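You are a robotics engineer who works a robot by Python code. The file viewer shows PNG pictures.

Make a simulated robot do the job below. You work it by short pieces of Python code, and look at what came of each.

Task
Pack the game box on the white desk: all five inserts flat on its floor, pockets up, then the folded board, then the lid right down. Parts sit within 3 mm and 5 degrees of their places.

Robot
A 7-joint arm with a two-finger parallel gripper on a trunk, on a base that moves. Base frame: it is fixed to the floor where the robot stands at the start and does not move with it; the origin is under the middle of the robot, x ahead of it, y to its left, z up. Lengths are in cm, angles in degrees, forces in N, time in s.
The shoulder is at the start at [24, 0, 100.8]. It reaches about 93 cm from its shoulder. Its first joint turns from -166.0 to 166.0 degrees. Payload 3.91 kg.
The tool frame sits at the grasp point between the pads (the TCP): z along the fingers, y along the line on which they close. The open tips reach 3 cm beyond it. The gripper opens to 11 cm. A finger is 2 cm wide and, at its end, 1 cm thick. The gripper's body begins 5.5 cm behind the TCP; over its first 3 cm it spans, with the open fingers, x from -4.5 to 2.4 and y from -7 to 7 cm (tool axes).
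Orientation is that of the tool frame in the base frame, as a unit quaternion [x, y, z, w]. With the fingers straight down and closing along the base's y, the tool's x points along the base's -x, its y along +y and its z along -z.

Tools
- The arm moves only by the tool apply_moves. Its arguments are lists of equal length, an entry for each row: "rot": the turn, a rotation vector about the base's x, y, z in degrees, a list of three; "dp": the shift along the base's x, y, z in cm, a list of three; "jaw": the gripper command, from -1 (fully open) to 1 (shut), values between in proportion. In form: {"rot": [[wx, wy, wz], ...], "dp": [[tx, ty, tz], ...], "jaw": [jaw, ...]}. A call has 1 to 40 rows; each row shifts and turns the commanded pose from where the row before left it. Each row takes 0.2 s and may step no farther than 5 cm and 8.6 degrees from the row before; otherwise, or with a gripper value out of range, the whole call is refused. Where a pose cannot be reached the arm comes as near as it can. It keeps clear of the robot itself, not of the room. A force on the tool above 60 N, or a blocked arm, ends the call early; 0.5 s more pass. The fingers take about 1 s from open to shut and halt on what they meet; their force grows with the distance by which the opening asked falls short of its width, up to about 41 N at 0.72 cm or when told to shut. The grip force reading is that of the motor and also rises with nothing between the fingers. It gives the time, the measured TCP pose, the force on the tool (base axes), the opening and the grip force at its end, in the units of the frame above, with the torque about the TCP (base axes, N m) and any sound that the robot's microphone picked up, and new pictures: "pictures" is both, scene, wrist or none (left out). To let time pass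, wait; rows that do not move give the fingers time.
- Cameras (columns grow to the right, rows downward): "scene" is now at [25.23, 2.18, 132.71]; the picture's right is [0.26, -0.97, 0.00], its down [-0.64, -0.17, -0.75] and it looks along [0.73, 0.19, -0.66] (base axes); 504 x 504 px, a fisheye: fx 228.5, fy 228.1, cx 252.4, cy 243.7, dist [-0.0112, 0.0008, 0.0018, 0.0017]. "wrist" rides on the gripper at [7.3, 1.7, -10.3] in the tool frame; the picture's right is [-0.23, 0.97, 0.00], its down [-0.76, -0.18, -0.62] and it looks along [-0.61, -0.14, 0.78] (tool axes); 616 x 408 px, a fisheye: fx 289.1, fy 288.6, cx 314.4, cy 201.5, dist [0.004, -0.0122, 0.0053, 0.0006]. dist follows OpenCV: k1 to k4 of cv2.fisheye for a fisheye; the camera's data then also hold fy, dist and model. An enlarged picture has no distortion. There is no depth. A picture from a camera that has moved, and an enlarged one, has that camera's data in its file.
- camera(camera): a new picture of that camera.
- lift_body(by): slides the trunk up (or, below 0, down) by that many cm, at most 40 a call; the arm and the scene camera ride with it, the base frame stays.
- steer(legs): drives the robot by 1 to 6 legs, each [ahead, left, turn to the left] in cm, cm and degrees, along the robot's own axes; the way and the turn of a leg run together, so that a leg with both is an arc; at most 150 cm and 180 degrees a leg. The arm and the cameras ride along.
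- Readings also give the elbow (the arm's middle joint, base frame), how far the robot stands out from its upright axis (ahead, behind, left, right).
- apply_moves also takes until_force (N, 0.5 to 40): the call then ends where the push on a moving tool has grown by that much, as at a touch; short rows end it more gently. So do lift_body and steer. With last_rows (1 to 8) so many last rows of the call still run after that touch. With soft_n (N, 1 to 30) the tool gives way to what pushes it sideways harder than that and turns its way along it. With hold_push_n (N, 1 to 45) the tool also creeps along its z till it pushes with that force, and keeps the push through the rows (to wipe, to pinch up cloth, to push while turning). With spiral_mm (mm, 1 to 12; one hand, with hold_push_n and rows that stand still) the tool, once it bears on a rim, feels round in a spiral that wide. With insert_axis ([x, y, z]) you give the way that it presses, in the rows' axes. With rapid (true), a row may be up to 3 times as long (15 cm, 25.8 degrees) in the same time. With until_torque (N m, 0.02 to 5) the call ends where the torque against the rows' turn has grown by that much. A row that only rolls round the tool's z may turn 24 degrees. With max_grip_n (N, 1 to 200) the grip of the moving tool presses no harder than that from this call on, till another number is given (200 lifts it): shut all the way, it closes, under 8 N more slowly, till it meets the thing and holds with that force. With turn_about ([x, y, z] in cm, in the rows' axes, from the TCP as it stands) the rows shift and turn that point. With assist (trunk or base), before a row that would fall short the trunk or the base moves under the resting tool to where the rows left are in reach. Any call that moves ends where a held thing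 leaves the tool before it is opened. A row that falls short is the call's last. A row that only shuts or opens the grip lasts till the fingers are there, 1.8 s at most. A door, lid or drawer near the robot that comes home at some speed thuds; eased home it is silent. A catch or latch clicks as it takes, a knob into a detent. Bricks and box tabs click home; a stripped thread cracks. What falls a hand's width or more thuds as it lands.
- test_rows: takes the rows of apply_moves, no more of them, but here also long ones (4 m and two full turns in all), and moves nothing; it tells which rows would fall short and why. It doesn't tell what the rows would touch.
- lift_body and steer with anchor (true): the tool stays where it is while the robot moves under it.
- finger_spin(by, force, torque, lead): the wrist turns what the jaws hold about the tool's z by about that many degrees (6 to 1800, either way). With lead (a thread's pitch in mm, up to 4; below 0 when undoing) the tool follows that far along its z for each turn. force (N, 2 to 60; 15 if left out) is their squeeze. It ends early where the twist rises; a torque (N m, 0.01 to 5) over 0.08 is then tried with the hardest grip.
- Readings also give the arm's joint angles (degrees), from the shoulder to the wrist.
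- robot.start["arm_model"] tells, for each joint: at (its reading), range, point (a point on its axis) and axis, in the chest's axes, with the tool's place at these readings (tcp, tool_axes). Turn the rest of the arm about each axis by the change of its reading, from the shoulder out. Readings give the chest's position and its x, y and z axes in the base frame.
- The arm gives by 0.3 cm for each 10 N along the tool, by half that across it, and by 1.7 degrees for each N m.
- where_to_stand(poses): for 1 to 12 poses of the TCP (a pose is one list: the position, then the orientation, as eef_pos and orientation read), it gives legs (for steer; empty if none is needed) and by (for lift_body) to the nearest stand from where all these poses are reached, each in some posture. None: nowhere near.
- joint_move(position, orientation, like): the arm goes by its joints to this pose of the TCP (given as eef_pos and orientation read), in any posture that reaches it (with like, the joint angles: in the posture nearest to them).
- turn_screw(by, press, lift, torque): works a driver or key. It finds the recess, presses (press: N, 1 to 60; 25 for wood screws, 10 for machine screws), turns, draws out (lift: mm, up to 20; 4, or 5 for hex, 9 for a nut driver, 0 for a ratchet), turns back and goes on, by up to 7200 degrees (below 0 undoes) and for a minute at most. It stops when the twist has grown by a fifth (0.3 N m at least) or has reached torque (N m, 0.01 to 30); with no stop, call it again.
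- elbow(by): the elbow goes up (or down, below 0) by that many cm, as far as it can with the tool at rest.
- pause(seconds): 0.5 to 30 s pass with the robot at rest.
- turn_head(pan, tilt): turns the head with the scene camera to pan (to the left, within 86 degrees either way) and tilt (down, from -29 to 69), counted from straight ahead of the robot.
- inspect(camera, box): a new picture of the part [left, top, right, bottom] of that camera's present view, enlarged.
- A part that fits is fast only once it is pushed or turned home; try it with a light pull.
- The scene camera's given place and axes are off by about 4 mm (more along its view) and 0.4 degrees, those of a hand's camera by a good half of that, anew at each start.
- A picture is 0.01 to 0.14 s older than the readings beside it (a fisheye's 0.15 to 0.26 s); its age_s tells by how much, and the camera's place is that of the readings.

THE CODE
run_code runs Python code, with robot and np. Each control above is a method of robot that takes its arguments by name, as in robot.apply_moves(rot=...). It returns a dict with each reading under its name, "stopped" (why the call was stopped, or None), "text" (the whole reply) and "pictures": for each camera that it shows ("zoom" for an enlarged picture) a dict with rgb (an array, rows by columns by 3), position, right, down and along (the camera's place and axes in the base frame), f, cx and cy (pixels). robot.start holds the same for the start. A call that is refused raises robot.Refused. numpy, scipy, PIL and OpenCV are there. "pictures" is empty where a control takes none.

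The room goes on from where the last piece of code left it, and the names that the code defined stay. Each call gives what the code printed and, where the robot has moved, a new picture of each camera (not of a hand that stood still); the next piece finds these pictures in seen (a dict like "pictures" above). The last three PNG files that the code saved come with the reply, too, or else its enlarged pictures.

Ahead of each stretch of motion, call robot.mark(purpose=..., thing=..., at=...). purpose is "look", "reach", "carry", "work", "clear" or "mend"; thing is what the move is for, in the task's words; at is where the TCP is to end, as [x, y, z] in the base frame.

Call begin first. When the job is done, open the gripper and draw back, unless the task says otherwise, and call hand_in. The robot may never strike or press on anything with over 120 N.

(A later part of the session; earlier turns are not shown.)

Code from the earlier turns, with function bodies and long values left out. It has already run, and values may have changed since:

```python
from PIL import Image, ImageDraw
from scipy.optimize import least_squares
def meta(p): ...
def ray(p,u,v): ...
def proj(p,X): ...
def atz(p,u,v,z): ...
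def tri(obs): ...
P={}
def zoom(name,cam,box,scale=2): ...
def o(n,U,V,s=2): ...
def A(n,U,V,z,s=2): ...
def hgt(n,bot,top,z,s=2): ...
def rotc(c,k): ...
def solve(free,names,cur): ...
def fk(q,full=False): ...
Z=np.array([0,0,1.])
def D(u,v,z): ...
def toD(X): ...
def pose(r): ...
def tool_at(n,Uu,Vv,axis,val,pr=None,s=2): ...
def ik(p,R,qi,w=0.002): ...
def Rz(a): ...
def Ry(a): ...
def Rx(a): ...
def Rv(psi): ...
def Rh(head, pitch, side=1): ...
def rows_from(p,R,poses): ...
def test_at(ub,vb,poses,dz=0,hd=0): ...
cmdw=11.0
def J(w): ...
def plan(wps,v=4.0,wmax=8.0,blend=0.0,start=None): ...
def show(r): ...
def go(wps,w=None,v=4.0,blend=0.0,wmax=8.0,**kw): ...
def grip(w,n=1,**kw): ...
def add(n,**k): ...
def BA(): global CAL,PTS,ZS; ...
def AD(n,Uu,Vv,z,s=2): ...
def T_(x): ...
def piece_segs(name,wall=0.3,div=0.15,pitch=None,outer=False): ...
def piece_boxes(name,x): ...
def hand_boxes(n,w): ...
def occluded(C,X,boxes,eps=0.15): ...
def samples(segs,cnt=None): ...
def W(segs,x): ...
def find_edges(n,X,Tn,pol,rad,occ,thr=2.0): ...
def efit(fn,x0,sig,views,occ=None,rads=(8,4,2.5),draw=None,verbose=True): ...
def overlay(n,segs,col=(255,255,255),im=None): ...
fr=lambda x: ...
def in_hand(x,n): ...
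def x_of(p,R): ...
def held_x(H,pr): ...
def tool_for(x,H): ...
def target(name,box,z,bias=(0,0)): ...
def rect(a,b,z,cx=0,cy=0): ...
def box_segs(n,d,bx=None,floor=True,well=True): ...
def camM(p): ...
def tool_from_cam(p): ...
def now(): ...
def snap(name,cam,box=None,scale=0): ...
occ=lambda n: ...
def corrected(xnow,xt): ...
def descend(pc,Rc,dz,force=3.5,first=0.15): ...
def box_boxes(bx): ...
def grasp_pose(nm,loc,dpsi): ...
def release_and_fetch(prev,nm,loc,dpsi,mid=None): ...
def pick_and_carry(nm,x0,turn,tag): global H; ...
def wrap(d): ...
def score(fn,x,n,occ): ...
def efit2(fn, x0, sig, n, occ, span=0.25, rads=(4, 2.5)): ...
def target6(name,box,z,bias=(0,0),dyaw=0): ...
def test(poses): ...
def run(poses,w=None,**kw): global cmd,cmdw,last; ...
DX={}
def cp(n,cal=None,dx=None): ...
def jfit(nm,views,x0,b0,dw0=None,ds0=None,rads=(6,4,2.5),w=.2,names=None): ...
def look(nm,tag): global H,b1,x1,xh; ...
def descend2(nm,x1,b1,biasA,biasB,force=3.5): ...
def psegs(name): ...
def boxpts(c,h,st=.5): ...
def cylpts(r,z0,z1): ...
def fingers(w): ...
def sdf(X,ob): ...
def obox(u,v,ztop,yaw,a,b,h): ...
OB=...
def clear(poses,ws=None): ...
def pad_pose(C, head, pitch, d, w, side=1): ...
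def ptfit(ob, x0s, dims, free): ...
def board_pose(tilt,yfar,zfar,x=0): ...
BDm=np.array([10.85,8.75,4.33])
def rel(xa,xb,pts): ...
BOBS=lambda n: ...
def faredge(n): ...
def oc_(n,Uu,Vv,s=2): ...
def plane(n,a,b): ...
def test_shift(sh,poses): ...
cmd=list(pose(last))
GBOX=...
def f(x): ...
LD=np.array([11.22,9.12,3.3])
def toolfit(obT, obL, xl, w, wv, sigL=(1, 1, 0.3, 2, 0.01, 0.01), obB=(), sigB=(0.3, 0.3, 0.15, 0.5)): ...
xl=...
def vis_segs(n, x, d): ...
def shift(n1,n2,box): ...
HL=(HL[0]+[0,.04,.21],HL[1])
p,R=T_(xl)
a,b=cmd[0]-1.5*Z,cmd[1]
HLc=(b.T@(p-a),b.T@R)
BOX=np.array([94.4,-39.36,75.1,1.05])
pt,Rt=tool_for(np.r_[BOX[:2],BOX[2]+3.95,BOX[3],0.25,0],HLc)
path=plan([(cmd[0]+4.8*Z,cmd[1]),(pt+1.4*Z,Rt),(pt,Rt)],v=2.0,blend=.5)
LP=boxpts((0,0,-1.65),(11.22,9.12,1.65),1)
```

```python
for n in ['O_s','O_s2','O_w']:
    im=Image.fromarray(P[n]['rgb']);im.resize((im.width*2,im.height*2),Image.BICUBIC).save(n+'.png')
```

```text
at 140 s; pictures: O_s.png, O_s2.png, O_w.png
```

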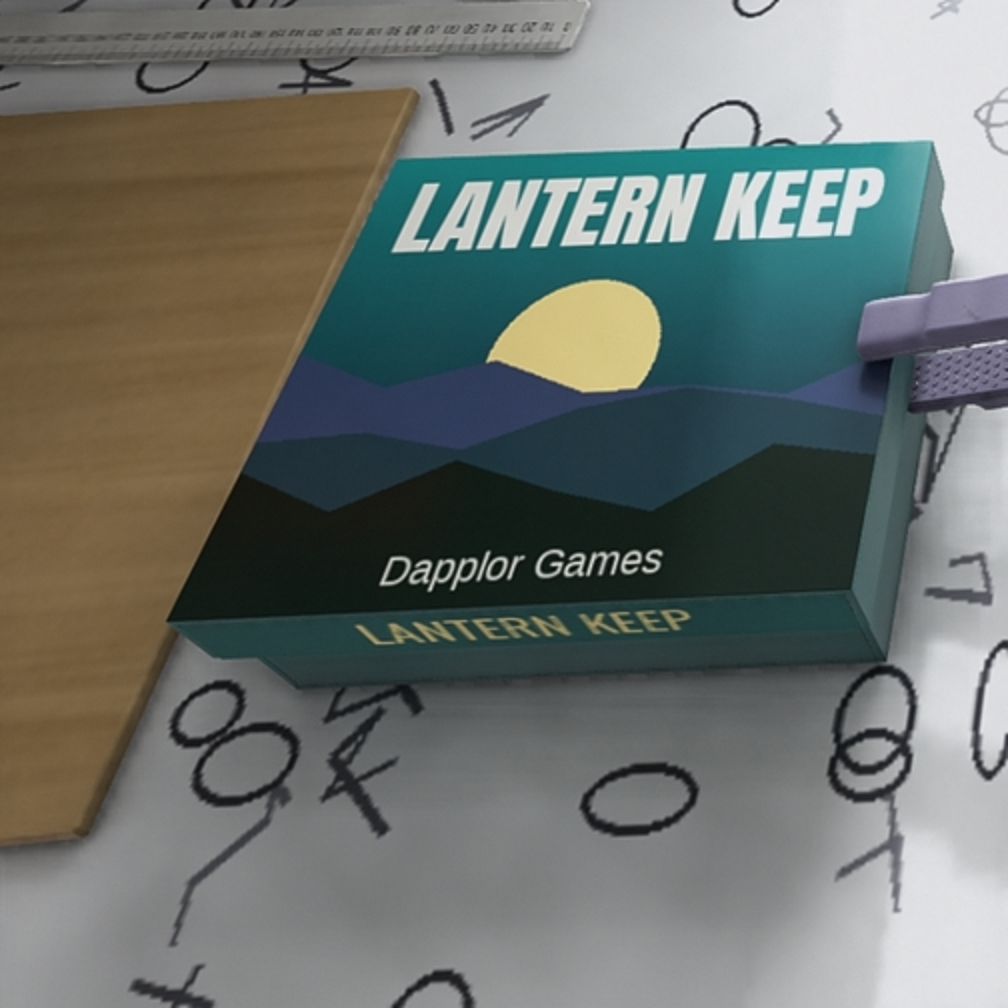

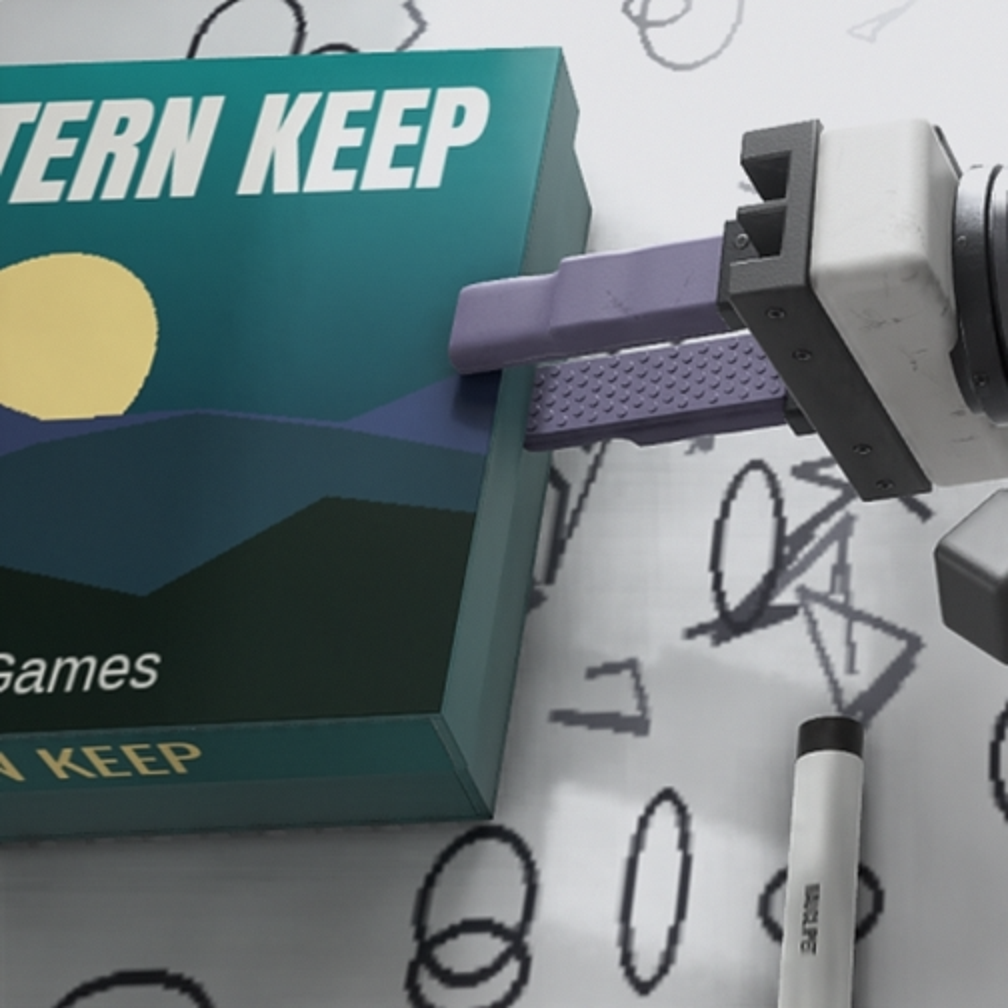

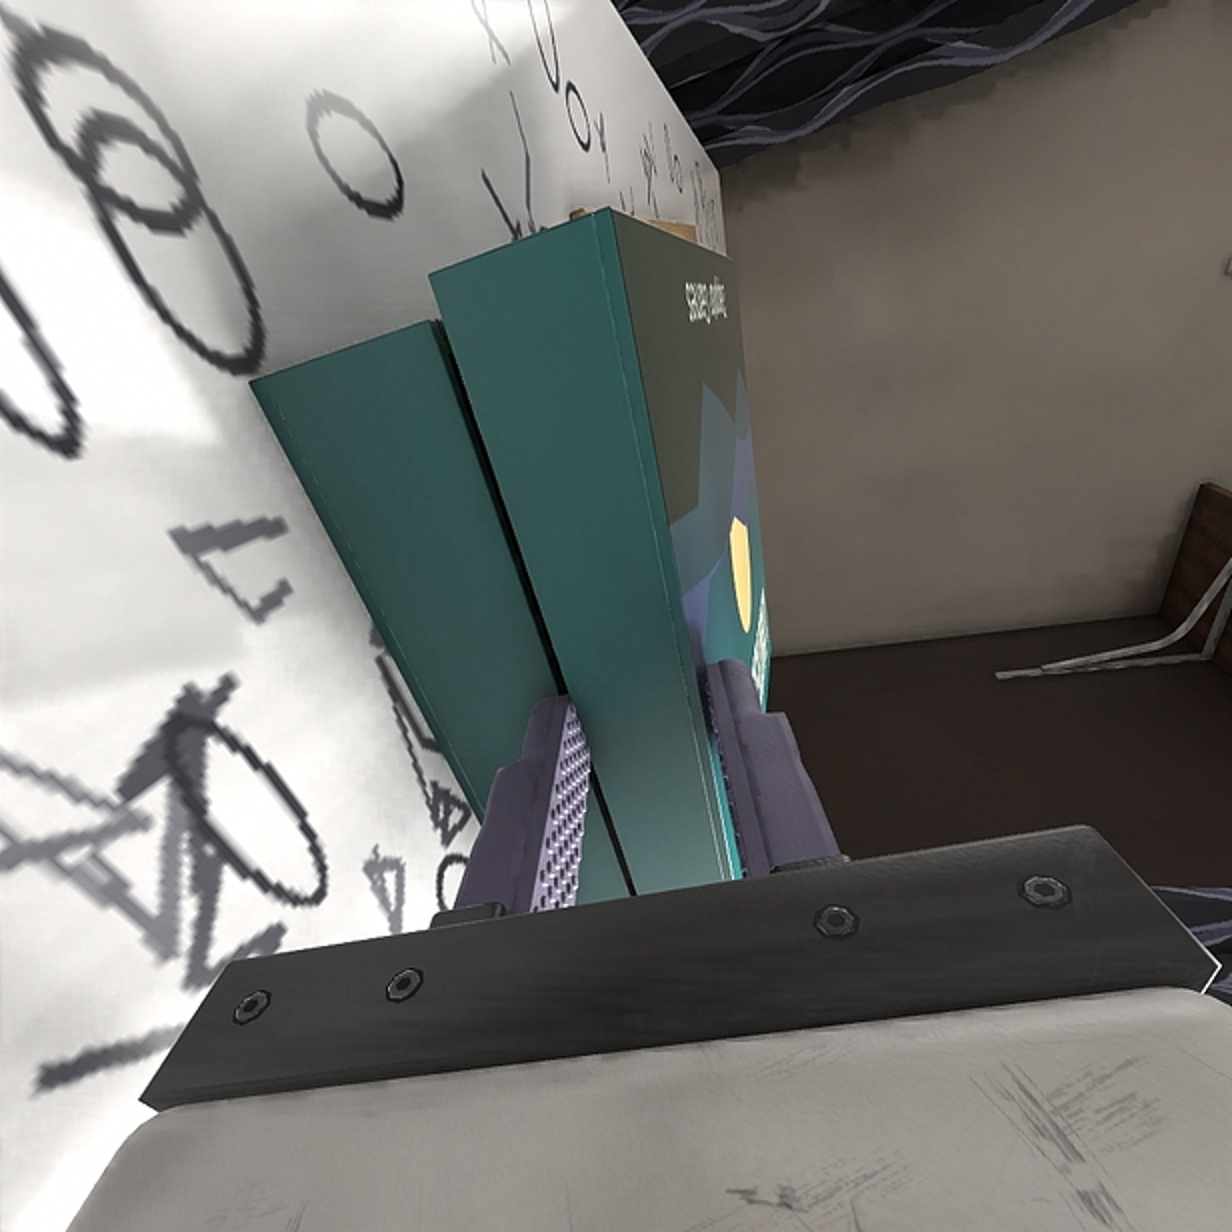

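```python
ob=[('O_s','L',(-1,1,0),398,158),('O_s','L',(1,1,0),932,141),('O_s','L',(-1,-1,0),166,622),('O_s','L',(1,-1,0),851,589),('O_s','L',(-1,-1,1),220,659),('O_s','L',(1,1,1),945,184),
('O_s','B',(-1,-1,1),300,689),('O_s','B',(1,-1,1),885,659),('O_s','B',(1,1,1),953,250),
('O_s2','L',(1,1,0),561,46),('O_s2','L',(1,-1,0),441,712),('O_s2','L',(1,1,1),579,110),('O_s2','B',(1,-1,1),493,818),('O_s2','B',(1,1,1),592,208),
('O_w','L',(1,-1,1),428,275),('O_w','L',(1,-1,0),608,207),('O_w','L',(-1,-1,0),734,262),('O_w','B',(1,-1,1),248,383),('O_w','B',(1,-1,0),430,320)]
xl0=held_x(HLc,cmd);print(xl0)
B6=np.r_[BOX,0,0]
ft=ptfit(ob+GBOX,{'L':xl0,'B':B6},{'L':LD,'B':BDm},{'L':[1,1,1,2,2,2],'B':[.3,.3,.15,.5,.01,.01]})
cs=[(sx*LD[0],sy*LD[1],-3.3) for sx,sy in((1,-1),(1,1),(-1,1),(-1,-1))]
print(rel(ft['L'],ft['B'],cs+[(0,0,-3.3)]))
snap('O_w2','wrist',[205,45,315,135],2)
snap('O_s3','scene',[110,325,160,365],2)
```

```text
[ 94.4  -39.36  79.05   1.05   0.25  -0.  ]
res [[0.6, 1.2], [1.1, -1.5], [1.6, 0.5], [0.4, 0.3], [-3.3, -0.3], [1.0, -0.2], [-4.3, 1.5], [1.1, 2.7], [0.3, -0.3], [-0.6, -1.0], [-1.7, -0.7], [0.4, 0.6], [-2.3, 0.6], [-1.7, 0.2], [-2.5, 1.4], [1.4, -0.8], [0.2, 0.0], [1.8, -0.7], [-1.1, 0.5], [0.9, 0.3], [0.7, -0.7], [1.0, -0.3], [1.8, -0.7], [2.3, -1.4], [1.9, -0.7], [-0.6, 0.3]]
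{'L': array([ 94.32, -39.28,  79.06,   1.27,   0.15,  -0.27]), 'B': array([ 94.48, -39.17,  75.23,   1.13,  -0.  ,  -0.  ]), 'scene': array([-0.08,  0.06,  0.11,  0.07,  0.08,  0.03]), 'wrist': array([ 0.04, -0.04, -0.08, -0.  , -0.15, -0.03])}
[[ 11.34  -9.24   0.46]
 [ 11.29   9.     0.55]
 [-11.15   8.94   0.6 ]
 [-11.1   -9.3    0.51]
 [  0.09  -0.15   0.53]]
at 140 s; pictures: O_w2.png, O_s3.png
```

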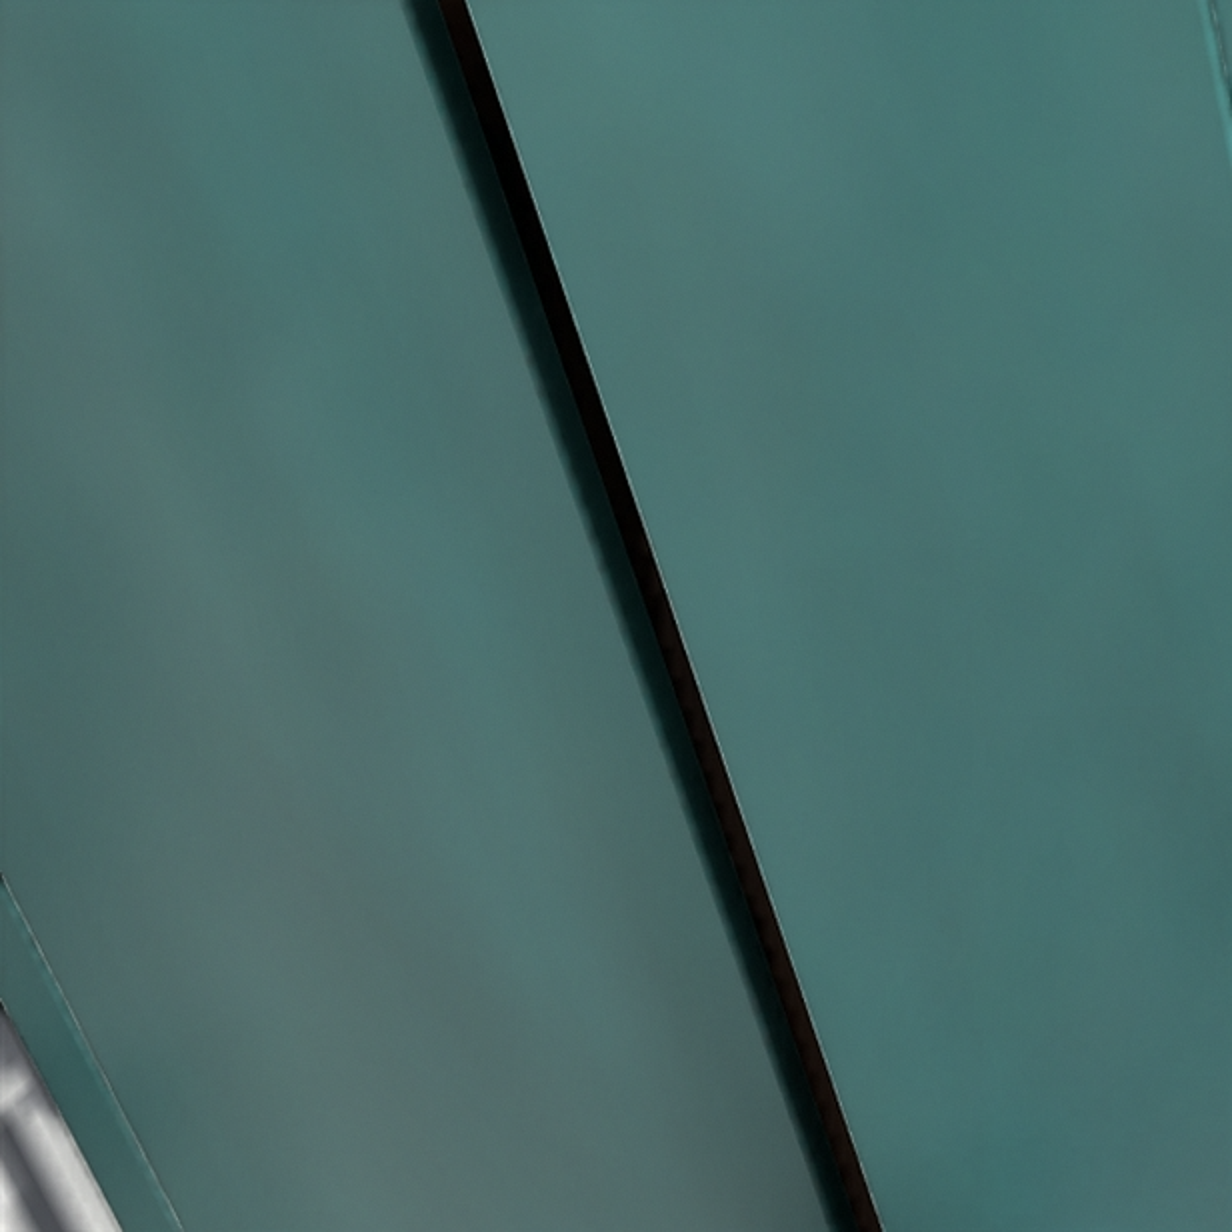

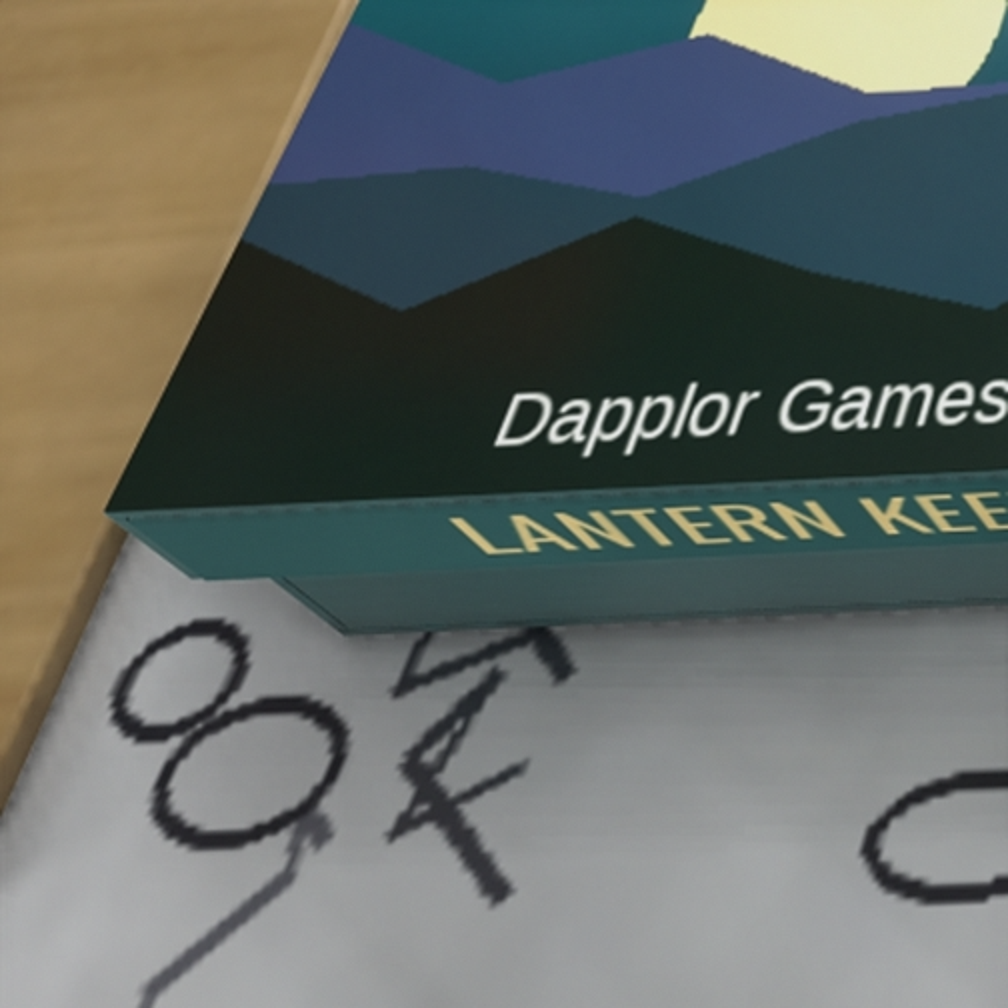

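```python
snap('O_w0','wrist',None,2)
p,R=T_(ft['B']);q=proj(cp('O_w0'),p+R@np.array([BDm[0],-BDm[1],0.2]))[0];print(q)
snap('O_w2','wrist',[int(q[0]-52),max(0,int(q[1]-52)),int(q[0]+52),max(0,int(q[1]-52))+104],2)
q=proj(cp('O_w0'),p+R@np.array([BDm[0],0,0.2]))[0];print(q)
snap('O_w3','wrist',[int(q[0]-52),max(0,int(q[1]-52)),int(q[0]+52),max(0,int(q[1]-52))+104],2)
```

```text
[231.87   6.41]
[283.48 164.27]
at 140 s; pictures: O_w0.png, O_w2.png, O_w3.png
```

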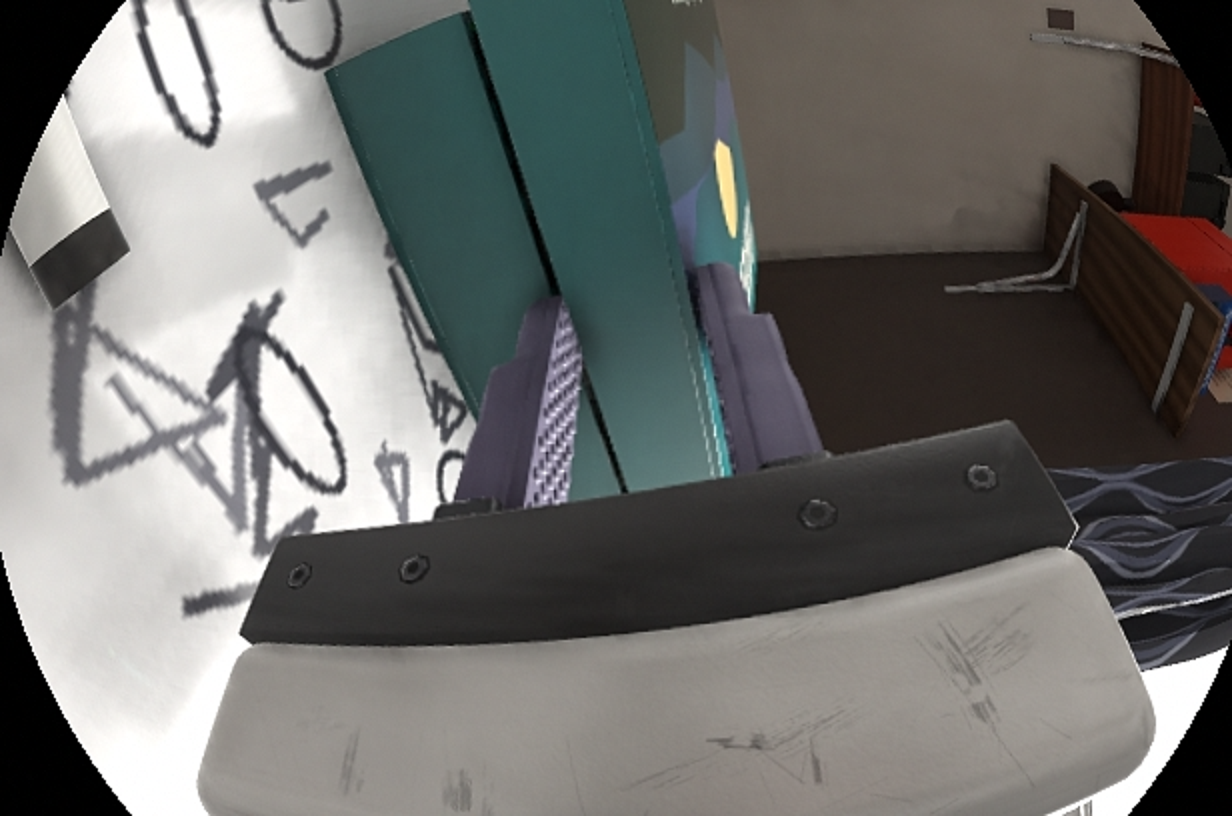

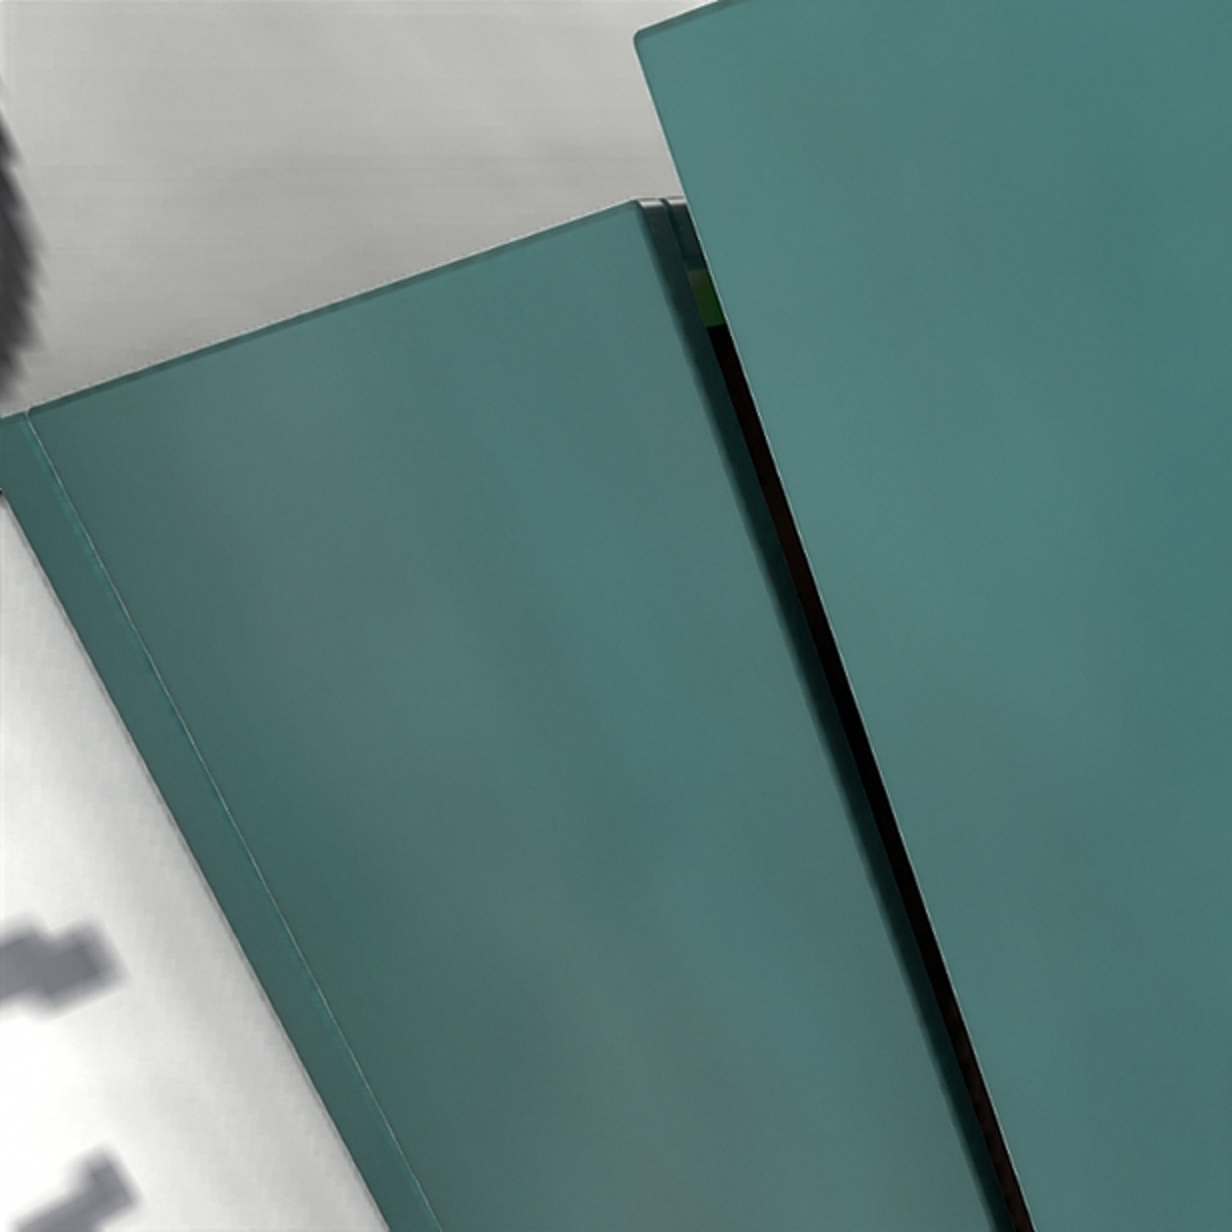

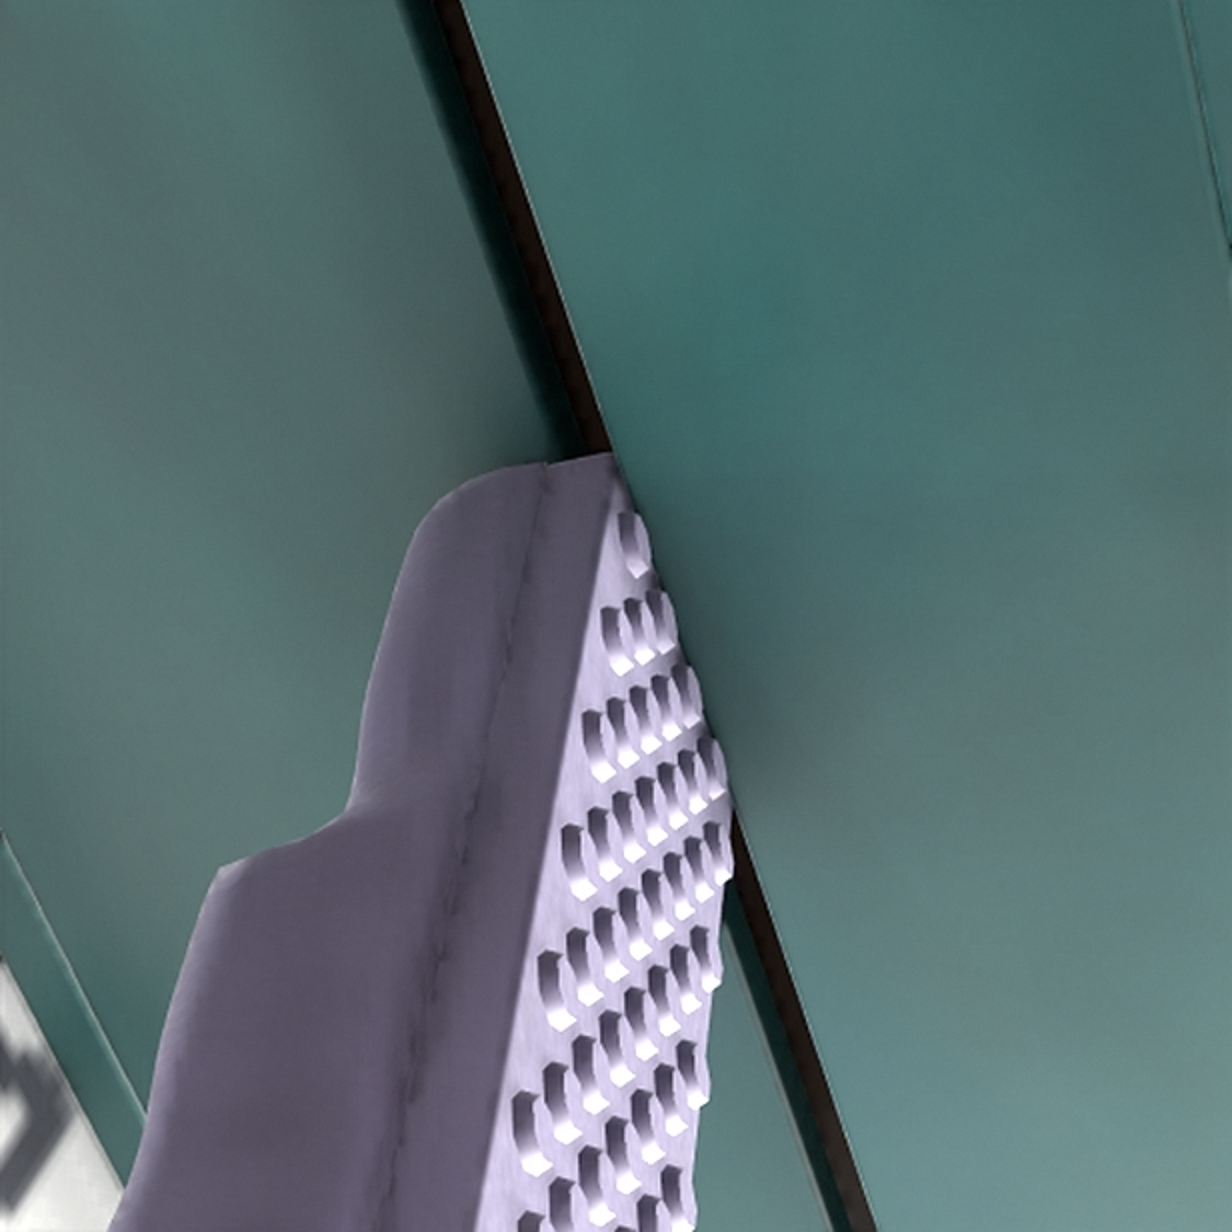

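```python
snap('O_s0','scene',None)
def zoom_at(name,cam,base,X,half,scale=0):
    q=proj(cp(base),X)[0];H_,W_=P[base]['rgb'].shape[:2]
    l=int(np.clip(q[0]-half,0,W_-2*half));t=int(np.clip(q[1]-half,0,H_-2*half))
    return snap(name,cam,[l,t,l+2*half,t+2*half],scale)
pl,Rl=T_(ft['L'])
for k,(sx,sy) in enumerate(((1,-1),(1,1),(-1,1),(-1,-1))):
    zoom_at('O_c%d'%k,'scene','O_s0',pl+Rl@np.array([sx*7,sy*5,-3]),32)
zoom_at('O_w4','wrist','O_w0',pl+Rl@np.array([5,-9,0]),52)
def W(x,d,segs):
    p,R=T_(x);f=lambda c:p+R@(np.array(c)*d*[1,1,-1]);return [(f(a),f(b),0) for a,b in segs]
Ls=[((-1,1,0),(1,1,0)),((-1,-1,0),(-1,1,0)),((-1,-1,0),(1,-1,0)),((1,-1,0),(1,-.2,0)),((1,.3,0),(1,1,0)),((1,1,0),(1,1,1)),((-1,-1,0),(-1,-1,1)),((-.98,-1,1),(-.89,-1,1))]
Bs=[((-1,-1,1),(1,-1,1)),((1,-1,1),(1,-.5,1)),((1,1,1),(1,1,.2)),((-1,-1,1),(-1,-1,.6))]
Lw=[((1,-1,0),(1,-1,1)),((1,-1,1),(1,-.15,1)),((1,-1,0),(-1,-1,0)),((1,.25,1),(1,.75,1)),((-1,-1,0),(-1,.7,0))]
Bw=[((1,-1,0),(1,-1,1)),((1,-1,1),(1,.65,1))]
Bg=[((-1,1,0),(1,1,0)),((-1,-1,0),(-1,1,0)),((-1,-1,1),(1,-1,1)),((1,-1,1),(1,1,1)),((1,1,1),(1,1,0)),((-1,-1,1),(-1,-1,0))]
def jfit(spec,xL,xB,rads=(4,2.5,1.5),sd=.04,sL=(.3,.3,.3,1,1,1)):
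    grp=sorted({g for _,g,_,_ in spec})
    x0=np.r_[xL,xB,LD,BDm,np.zeros(6*len(grp))]
    sg=np.r_[sL,[.3,.3,.15,.5,.01,.01],[sd]*6,np.concatenate([[.1,.1,.1,.08,.08,.08] if g[0]!='w' else [.07,.07,.07,.2,.2,.2] for g in grp])]
    SG=lambda x,l,b:W(x[:6],x[12:15],l)+W(x[6:12],x[15:18],b)
    gi=lambda x,g:x[18+6*grp.index(g):24+6*grp.index(g)]
    x=x0.copy()
    for n,g,_,_ in spec[::-1]:
        if n in DX: x[18+6*grp.index(g):24+6*grp.index(g)]=DX[n]
    for rad in rads:
        M=[]
        for n,g,l,b in spec:
            DX[n]=gi(x,g).copy();sgm=SG(x,l,b);c=cp(n)
            cnt=[int(np.clip(np.linalg.norm(np.diff(proj(c,[a_,b_]),axis=0))/5,5,60)) for a_,b_,_ in sgm]
            X,Tn,pol,sid,_=samples(sgm,cnt);M.append((n,g,l,b,cnt,sid)+find_edges(n,X,Tn,pol,rad*(2 if c['f']>1500 and g[0]=='w' else 1),[]))
        def rs(x): return [((proj(cp(n,dx=gi(x,g)),samples(SG(x,l,b),cnt)[0][ok])-e[ok])*nn[ok]).sum(1)*(.4 if P[n]['f']>1500 and g[0]=='w' else 1) for n,g,l,b,cnt,sid,ok,e,nn in M]
        s=least_squares(lambda y:np.concatenate(rs(x0+y*sg)+[np.tile(y*.15,40)]),(x-x0)/sg,loss='cauchy',f_scale=.6);x=x0+s.x*sg
    for m,r in zip(M,rs(x)):
        sid=m[5][m[6]];print(m[0],{int(k):round(float(np.median(r[sid==k])),2) for k in np.unique(sid)})
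    for n,g,_,_ in spec: DX[n]=gi(x,g).copy()
    print('L',np.round(x[:6],3).tolist(),'B',np.round(x[6:12],3).tolist(),'dims',np.round(x[12:18],3).tolist(),grp,x[18:].reshape(-1,6))
    cs=[(sx*x[12],sy*x[13],-x[14]) for sx,sy in((1,-1),(1,1),(-1,1),(-1,-1))]
    r=rel(x[:6],x[6:12],cs+[(0,0,-x[14])]);print(np.round(r,3).tolist());print('overhang',np.round(np.abs(r[:4,:2])-x[15:17],3).tolist())
    return x
spec=[('O_s','s',Ls,Bs),('O_s2','s',Ls,Bs),('O_s3','s',Ls,Bs)]+[('O_c%d'%k,'s',Ls,Bs) for k in range(4)]+[(n,'w',Lw,Bw) for n in('O_w','O_w2','O_w3','O_w4')]+[('G_box','g',[],Bg)]
xj=jfit(spec,ft['L'],ft['B'])
for n,l,b in(('O_s',Ls,Bs),('O_w',Lw,Bw),('G_box',[],Bg)):
    overlay(n,W(xj[:6],xj[12:15],l)+W(xj[6:12],xj[15:18],b),(255,0,0)).save('ov_'+n+'.png')
```

```text
O_s {0: 0.08, 1: 0.28, 2: 0.27, 3: 0.19, 4: 0.65, 5: -0.19, 6: 0.26, 7: -0.37, 8: 0.22, 9: 0.17, 10: 0.35, 11: -0.18}
O_s2 {0: 0.01, 2: -0.45, 3: -0.53, 4: 0.16, 5: 0.5, 8: -0.42, 9: -0.45, 10: -0.24}
O_s3 {1: -0.01, 2: -0.08, 6: 0.16, 7: -1.35, 8: -0.19, 11: 0.03}
O_c0 {2: 0.24, 3: 0.08, 4: 0.95, 8: 0.3, 9: 0.22}
O_c1 {0: -0.04, 3: -0.21, 4: 0.64, 5: 0.23, 9: 0.12, 10: 0.15}
O_c2 {0: -0.1, 1: -0.1, 2: -0.13, 6: -0.01}
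O_c3 {1: 0.04, 2: 0.03, 6: 0.25, 7: -0.71, 8: -0.0, 11: -0.09}
O_w {0: -0.17, 1: -0.22, 2: -0.36, 3: -0.13, 4: -0.23, 5: -0.2, 6: -0.05}
O_w2 {0: 0.05, 1: 0.0, 5: 0.0, 6: -0.01}
O_w3 {1: 0.09, 3: 0.05, 6: 0.49}
O_w4 {1: 0.19, 4: 0.02}
G_box {0: 0.02, 1: 0.04, 2: -0.04, 3: -0.01, 4: 0.16, 5: -0.24}
L [94.282, -39.33, 79.094, 1.359, 0.411, -0.044] B [94.435, -39.299, 75.301, 1.075, 0.0, -0.002] dims [11.202, 9.125, 3.26, 10.821, 8.724, 4.357] ['g', 's', 'w'] [[-0.02  0.09 -0.   -0.02  0.04  0.03]
 [-0.06  0.09  0.11 -0.    0.1   0.02]
 [ 0.04 -0.08 -0.07  0.09 -0.13  0.02]]
[[11.251, -9.22, 0.445], [11.161, 9.03, 0.462], [-11.243, 8.919, 0.622], [-11.152, -9.331, 0.605], [0.004, -0.151, 0.534]]
overhang [[0.43, 0.496], [0.34, 0.306], [0.422, 0.194], [0.332, 0.607]]
at 140 s; pictures: ov_O_s.png, ov_O_w.png, ov_G_box.png
```

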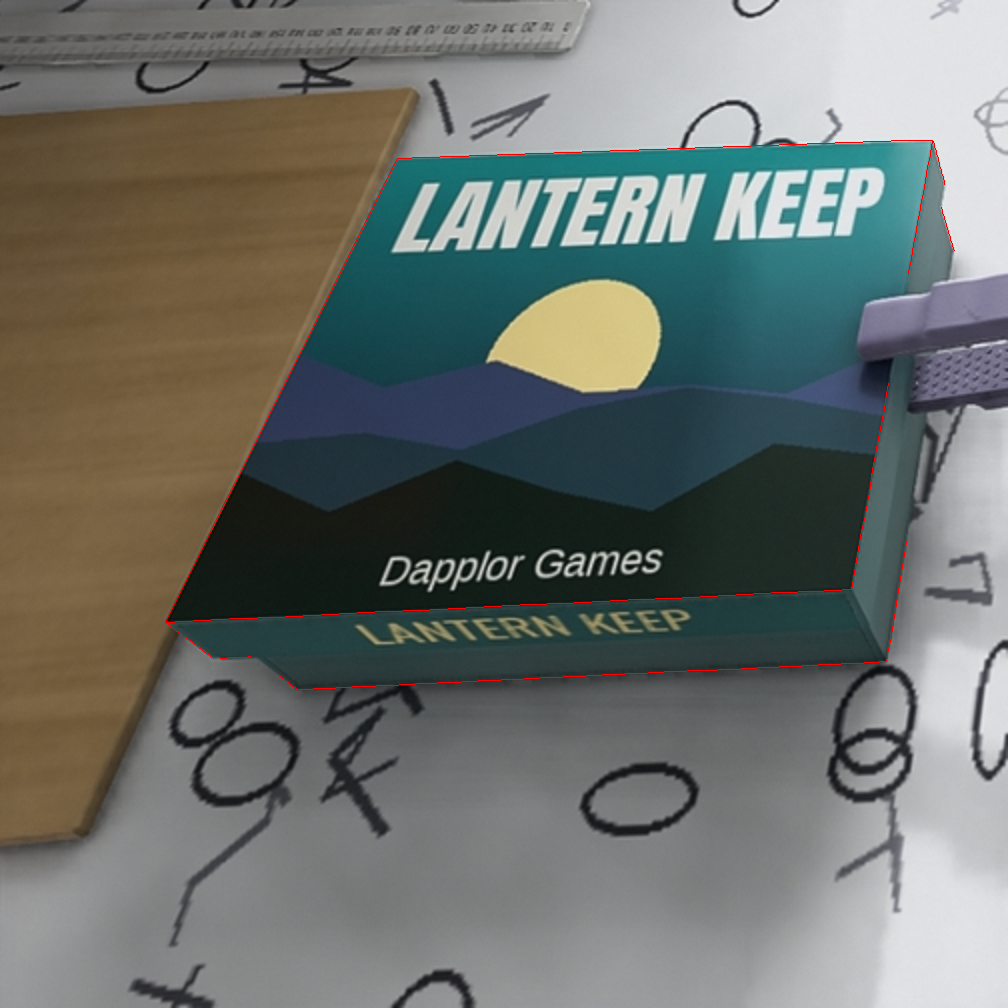

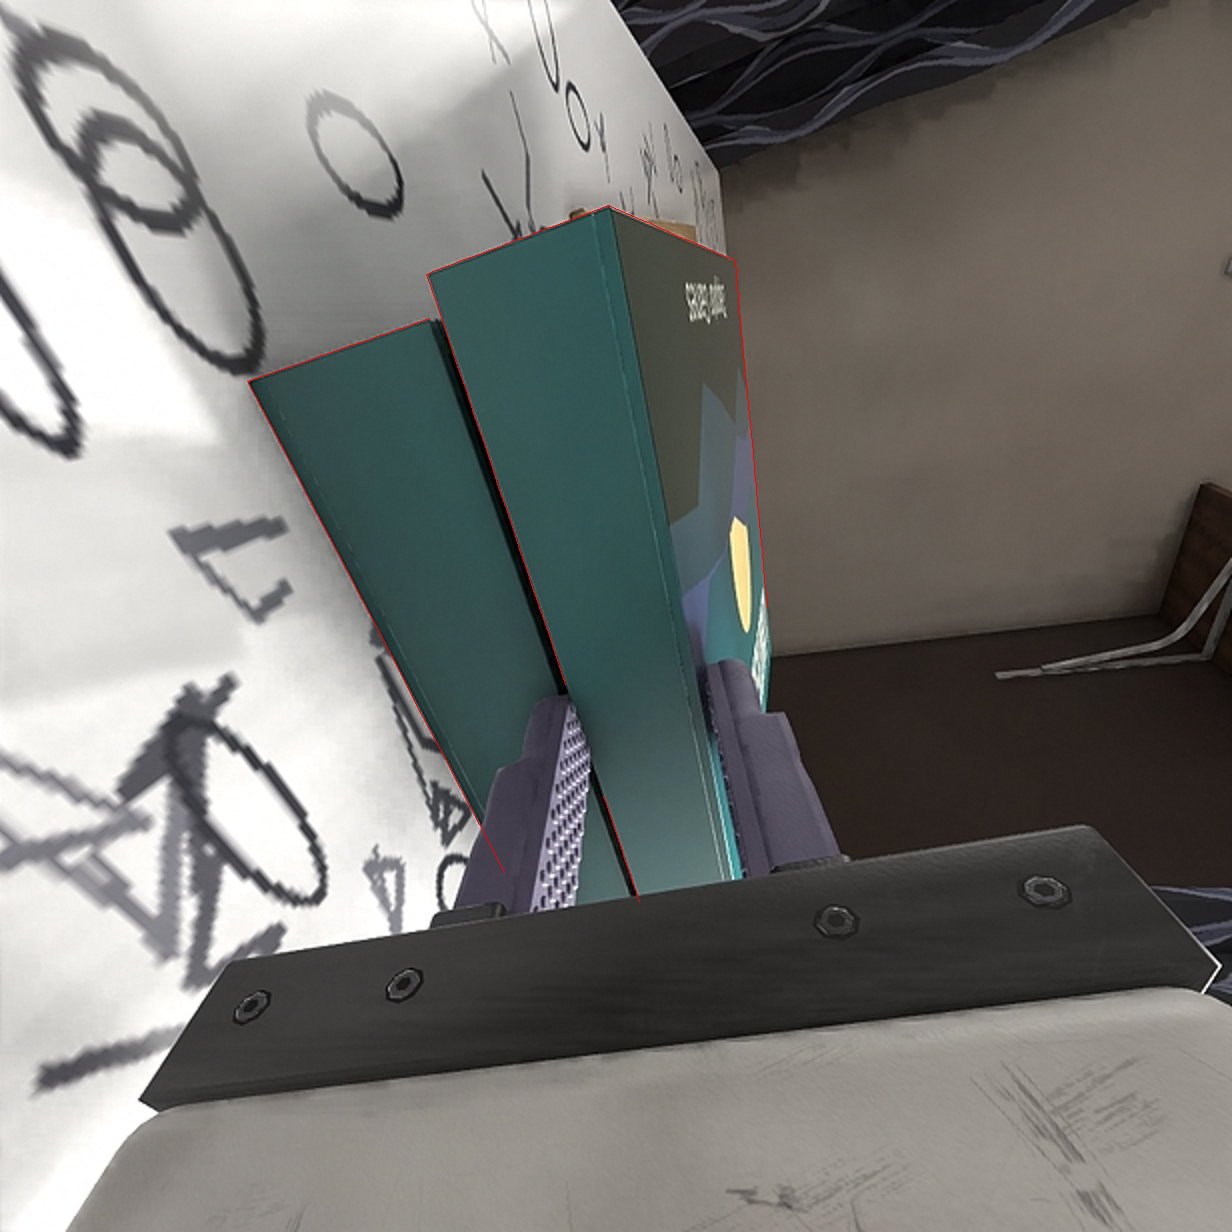

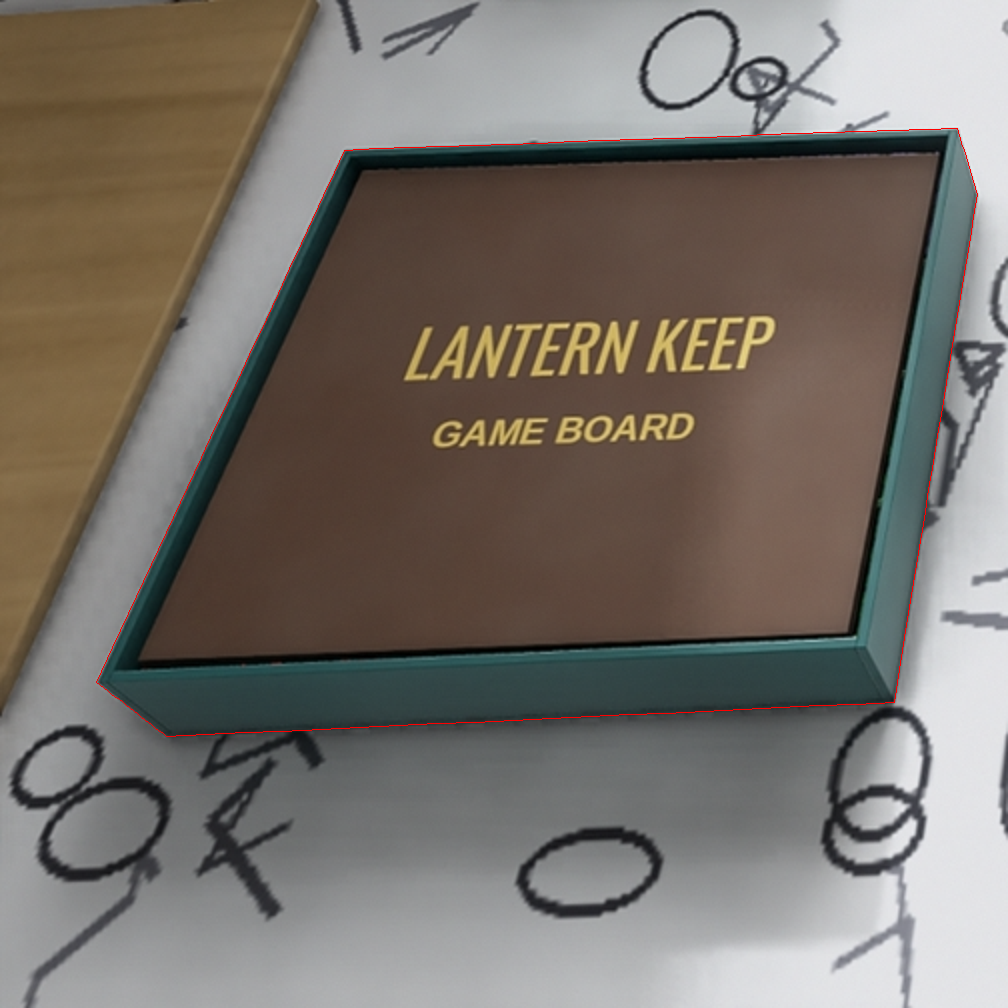

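```python
xL=xj[:6].copy();xB=xj[6:12].copy()
def lid_t(h):  # skirt bottom h above rim
    return corrected(xL,np.r_[xB[0],xB[1]+0.015,xB[2]+xj[14]+h,xB[3]+.02,0,0])
path=[lid_t(h) for h in (0.42,0.3,0.17,0.03,-0.12,-0.3,-0.55,-0.85,-1.15,-1.45,-1.65,-1.75)]
clear(path,3.4);print([toD(p).round(2).tolist() for p,R in path])
clear(path[-1:],4.4)
test(path)
```

```text
{('fing', 'box'): (0.03, 7), ('body', 'desk'): (1.32, 11), ('body', 'pen'): (2.89, 8), ('fing', 'desk'): (2.17, 11)}
[[94.7, -52.83, 78.3], [94.7, -52.83, 78.18], [94.7, -52.83, 78.05], [94.7, -52.83, 77.91], [94.7, -52.83, 77.76], [94.7, -52.83, 77.58], [94.7, -52.83, 77.33], [94.7, -52.83, 77.03], [94.7, -52.83, 76.73], [94.7, -52.83, 76.43], [94.7, -52.83, 76.23], [94.7, -52.83, 76.13]]
{('body', 'desk'): (1.32, 0), ('body', 'pen'): (2.89, 0), ('fing', 'desk'): (1.69, 0), ('fing', 'box'): (0.13, 0)}
every row is in reach
at 140 s; pictures: scene, wrist
```

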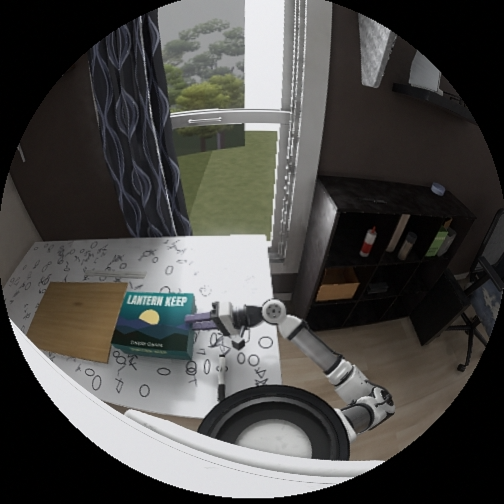

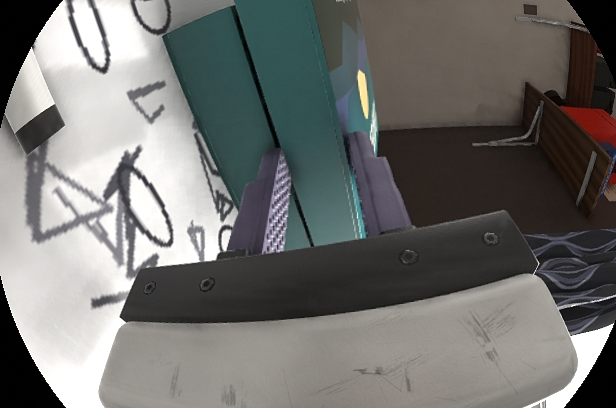

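```python
path=[lid_t(h) for h in (0.42,0.3,0.17,0.03,-0.12,-0.3,-0.55,-0.85,-1.2,-1.55,-1.85,-2.05,-2.15,-2.15)]
robot.mark(purpose='carry',thing='lid',at=[float(a) for a in path[-1][0]])
run(path,until_force=2.0)
snap('Q_s','scene',[104,276,204,376],2);snap('Q_w','wrist',[110,0,510,300],2)
```

```text
t 143.4 stop None | uvz [ 94.81 -52.92  75.49] err [ 0.11 -0.09 -0.24] rerr [-0.27 -0.2  -0.1 ] F [ 0.49 -0.46 -1.2 ] T [-0.15 -0.02  0.01] w 3.37 gf 25.8 q [73.8, 50.3, -111.8, 127.5, 113.2, -53.7, 21.4] elb [ 66.58 -94.53  76.74] chest [70.24, -46.7, 100.56]
    joints allow a turn about the tool's z of [190.0, -200.0]
at 143 s; pictures: scene, wrist, Q_s.png, Q_w.png
```

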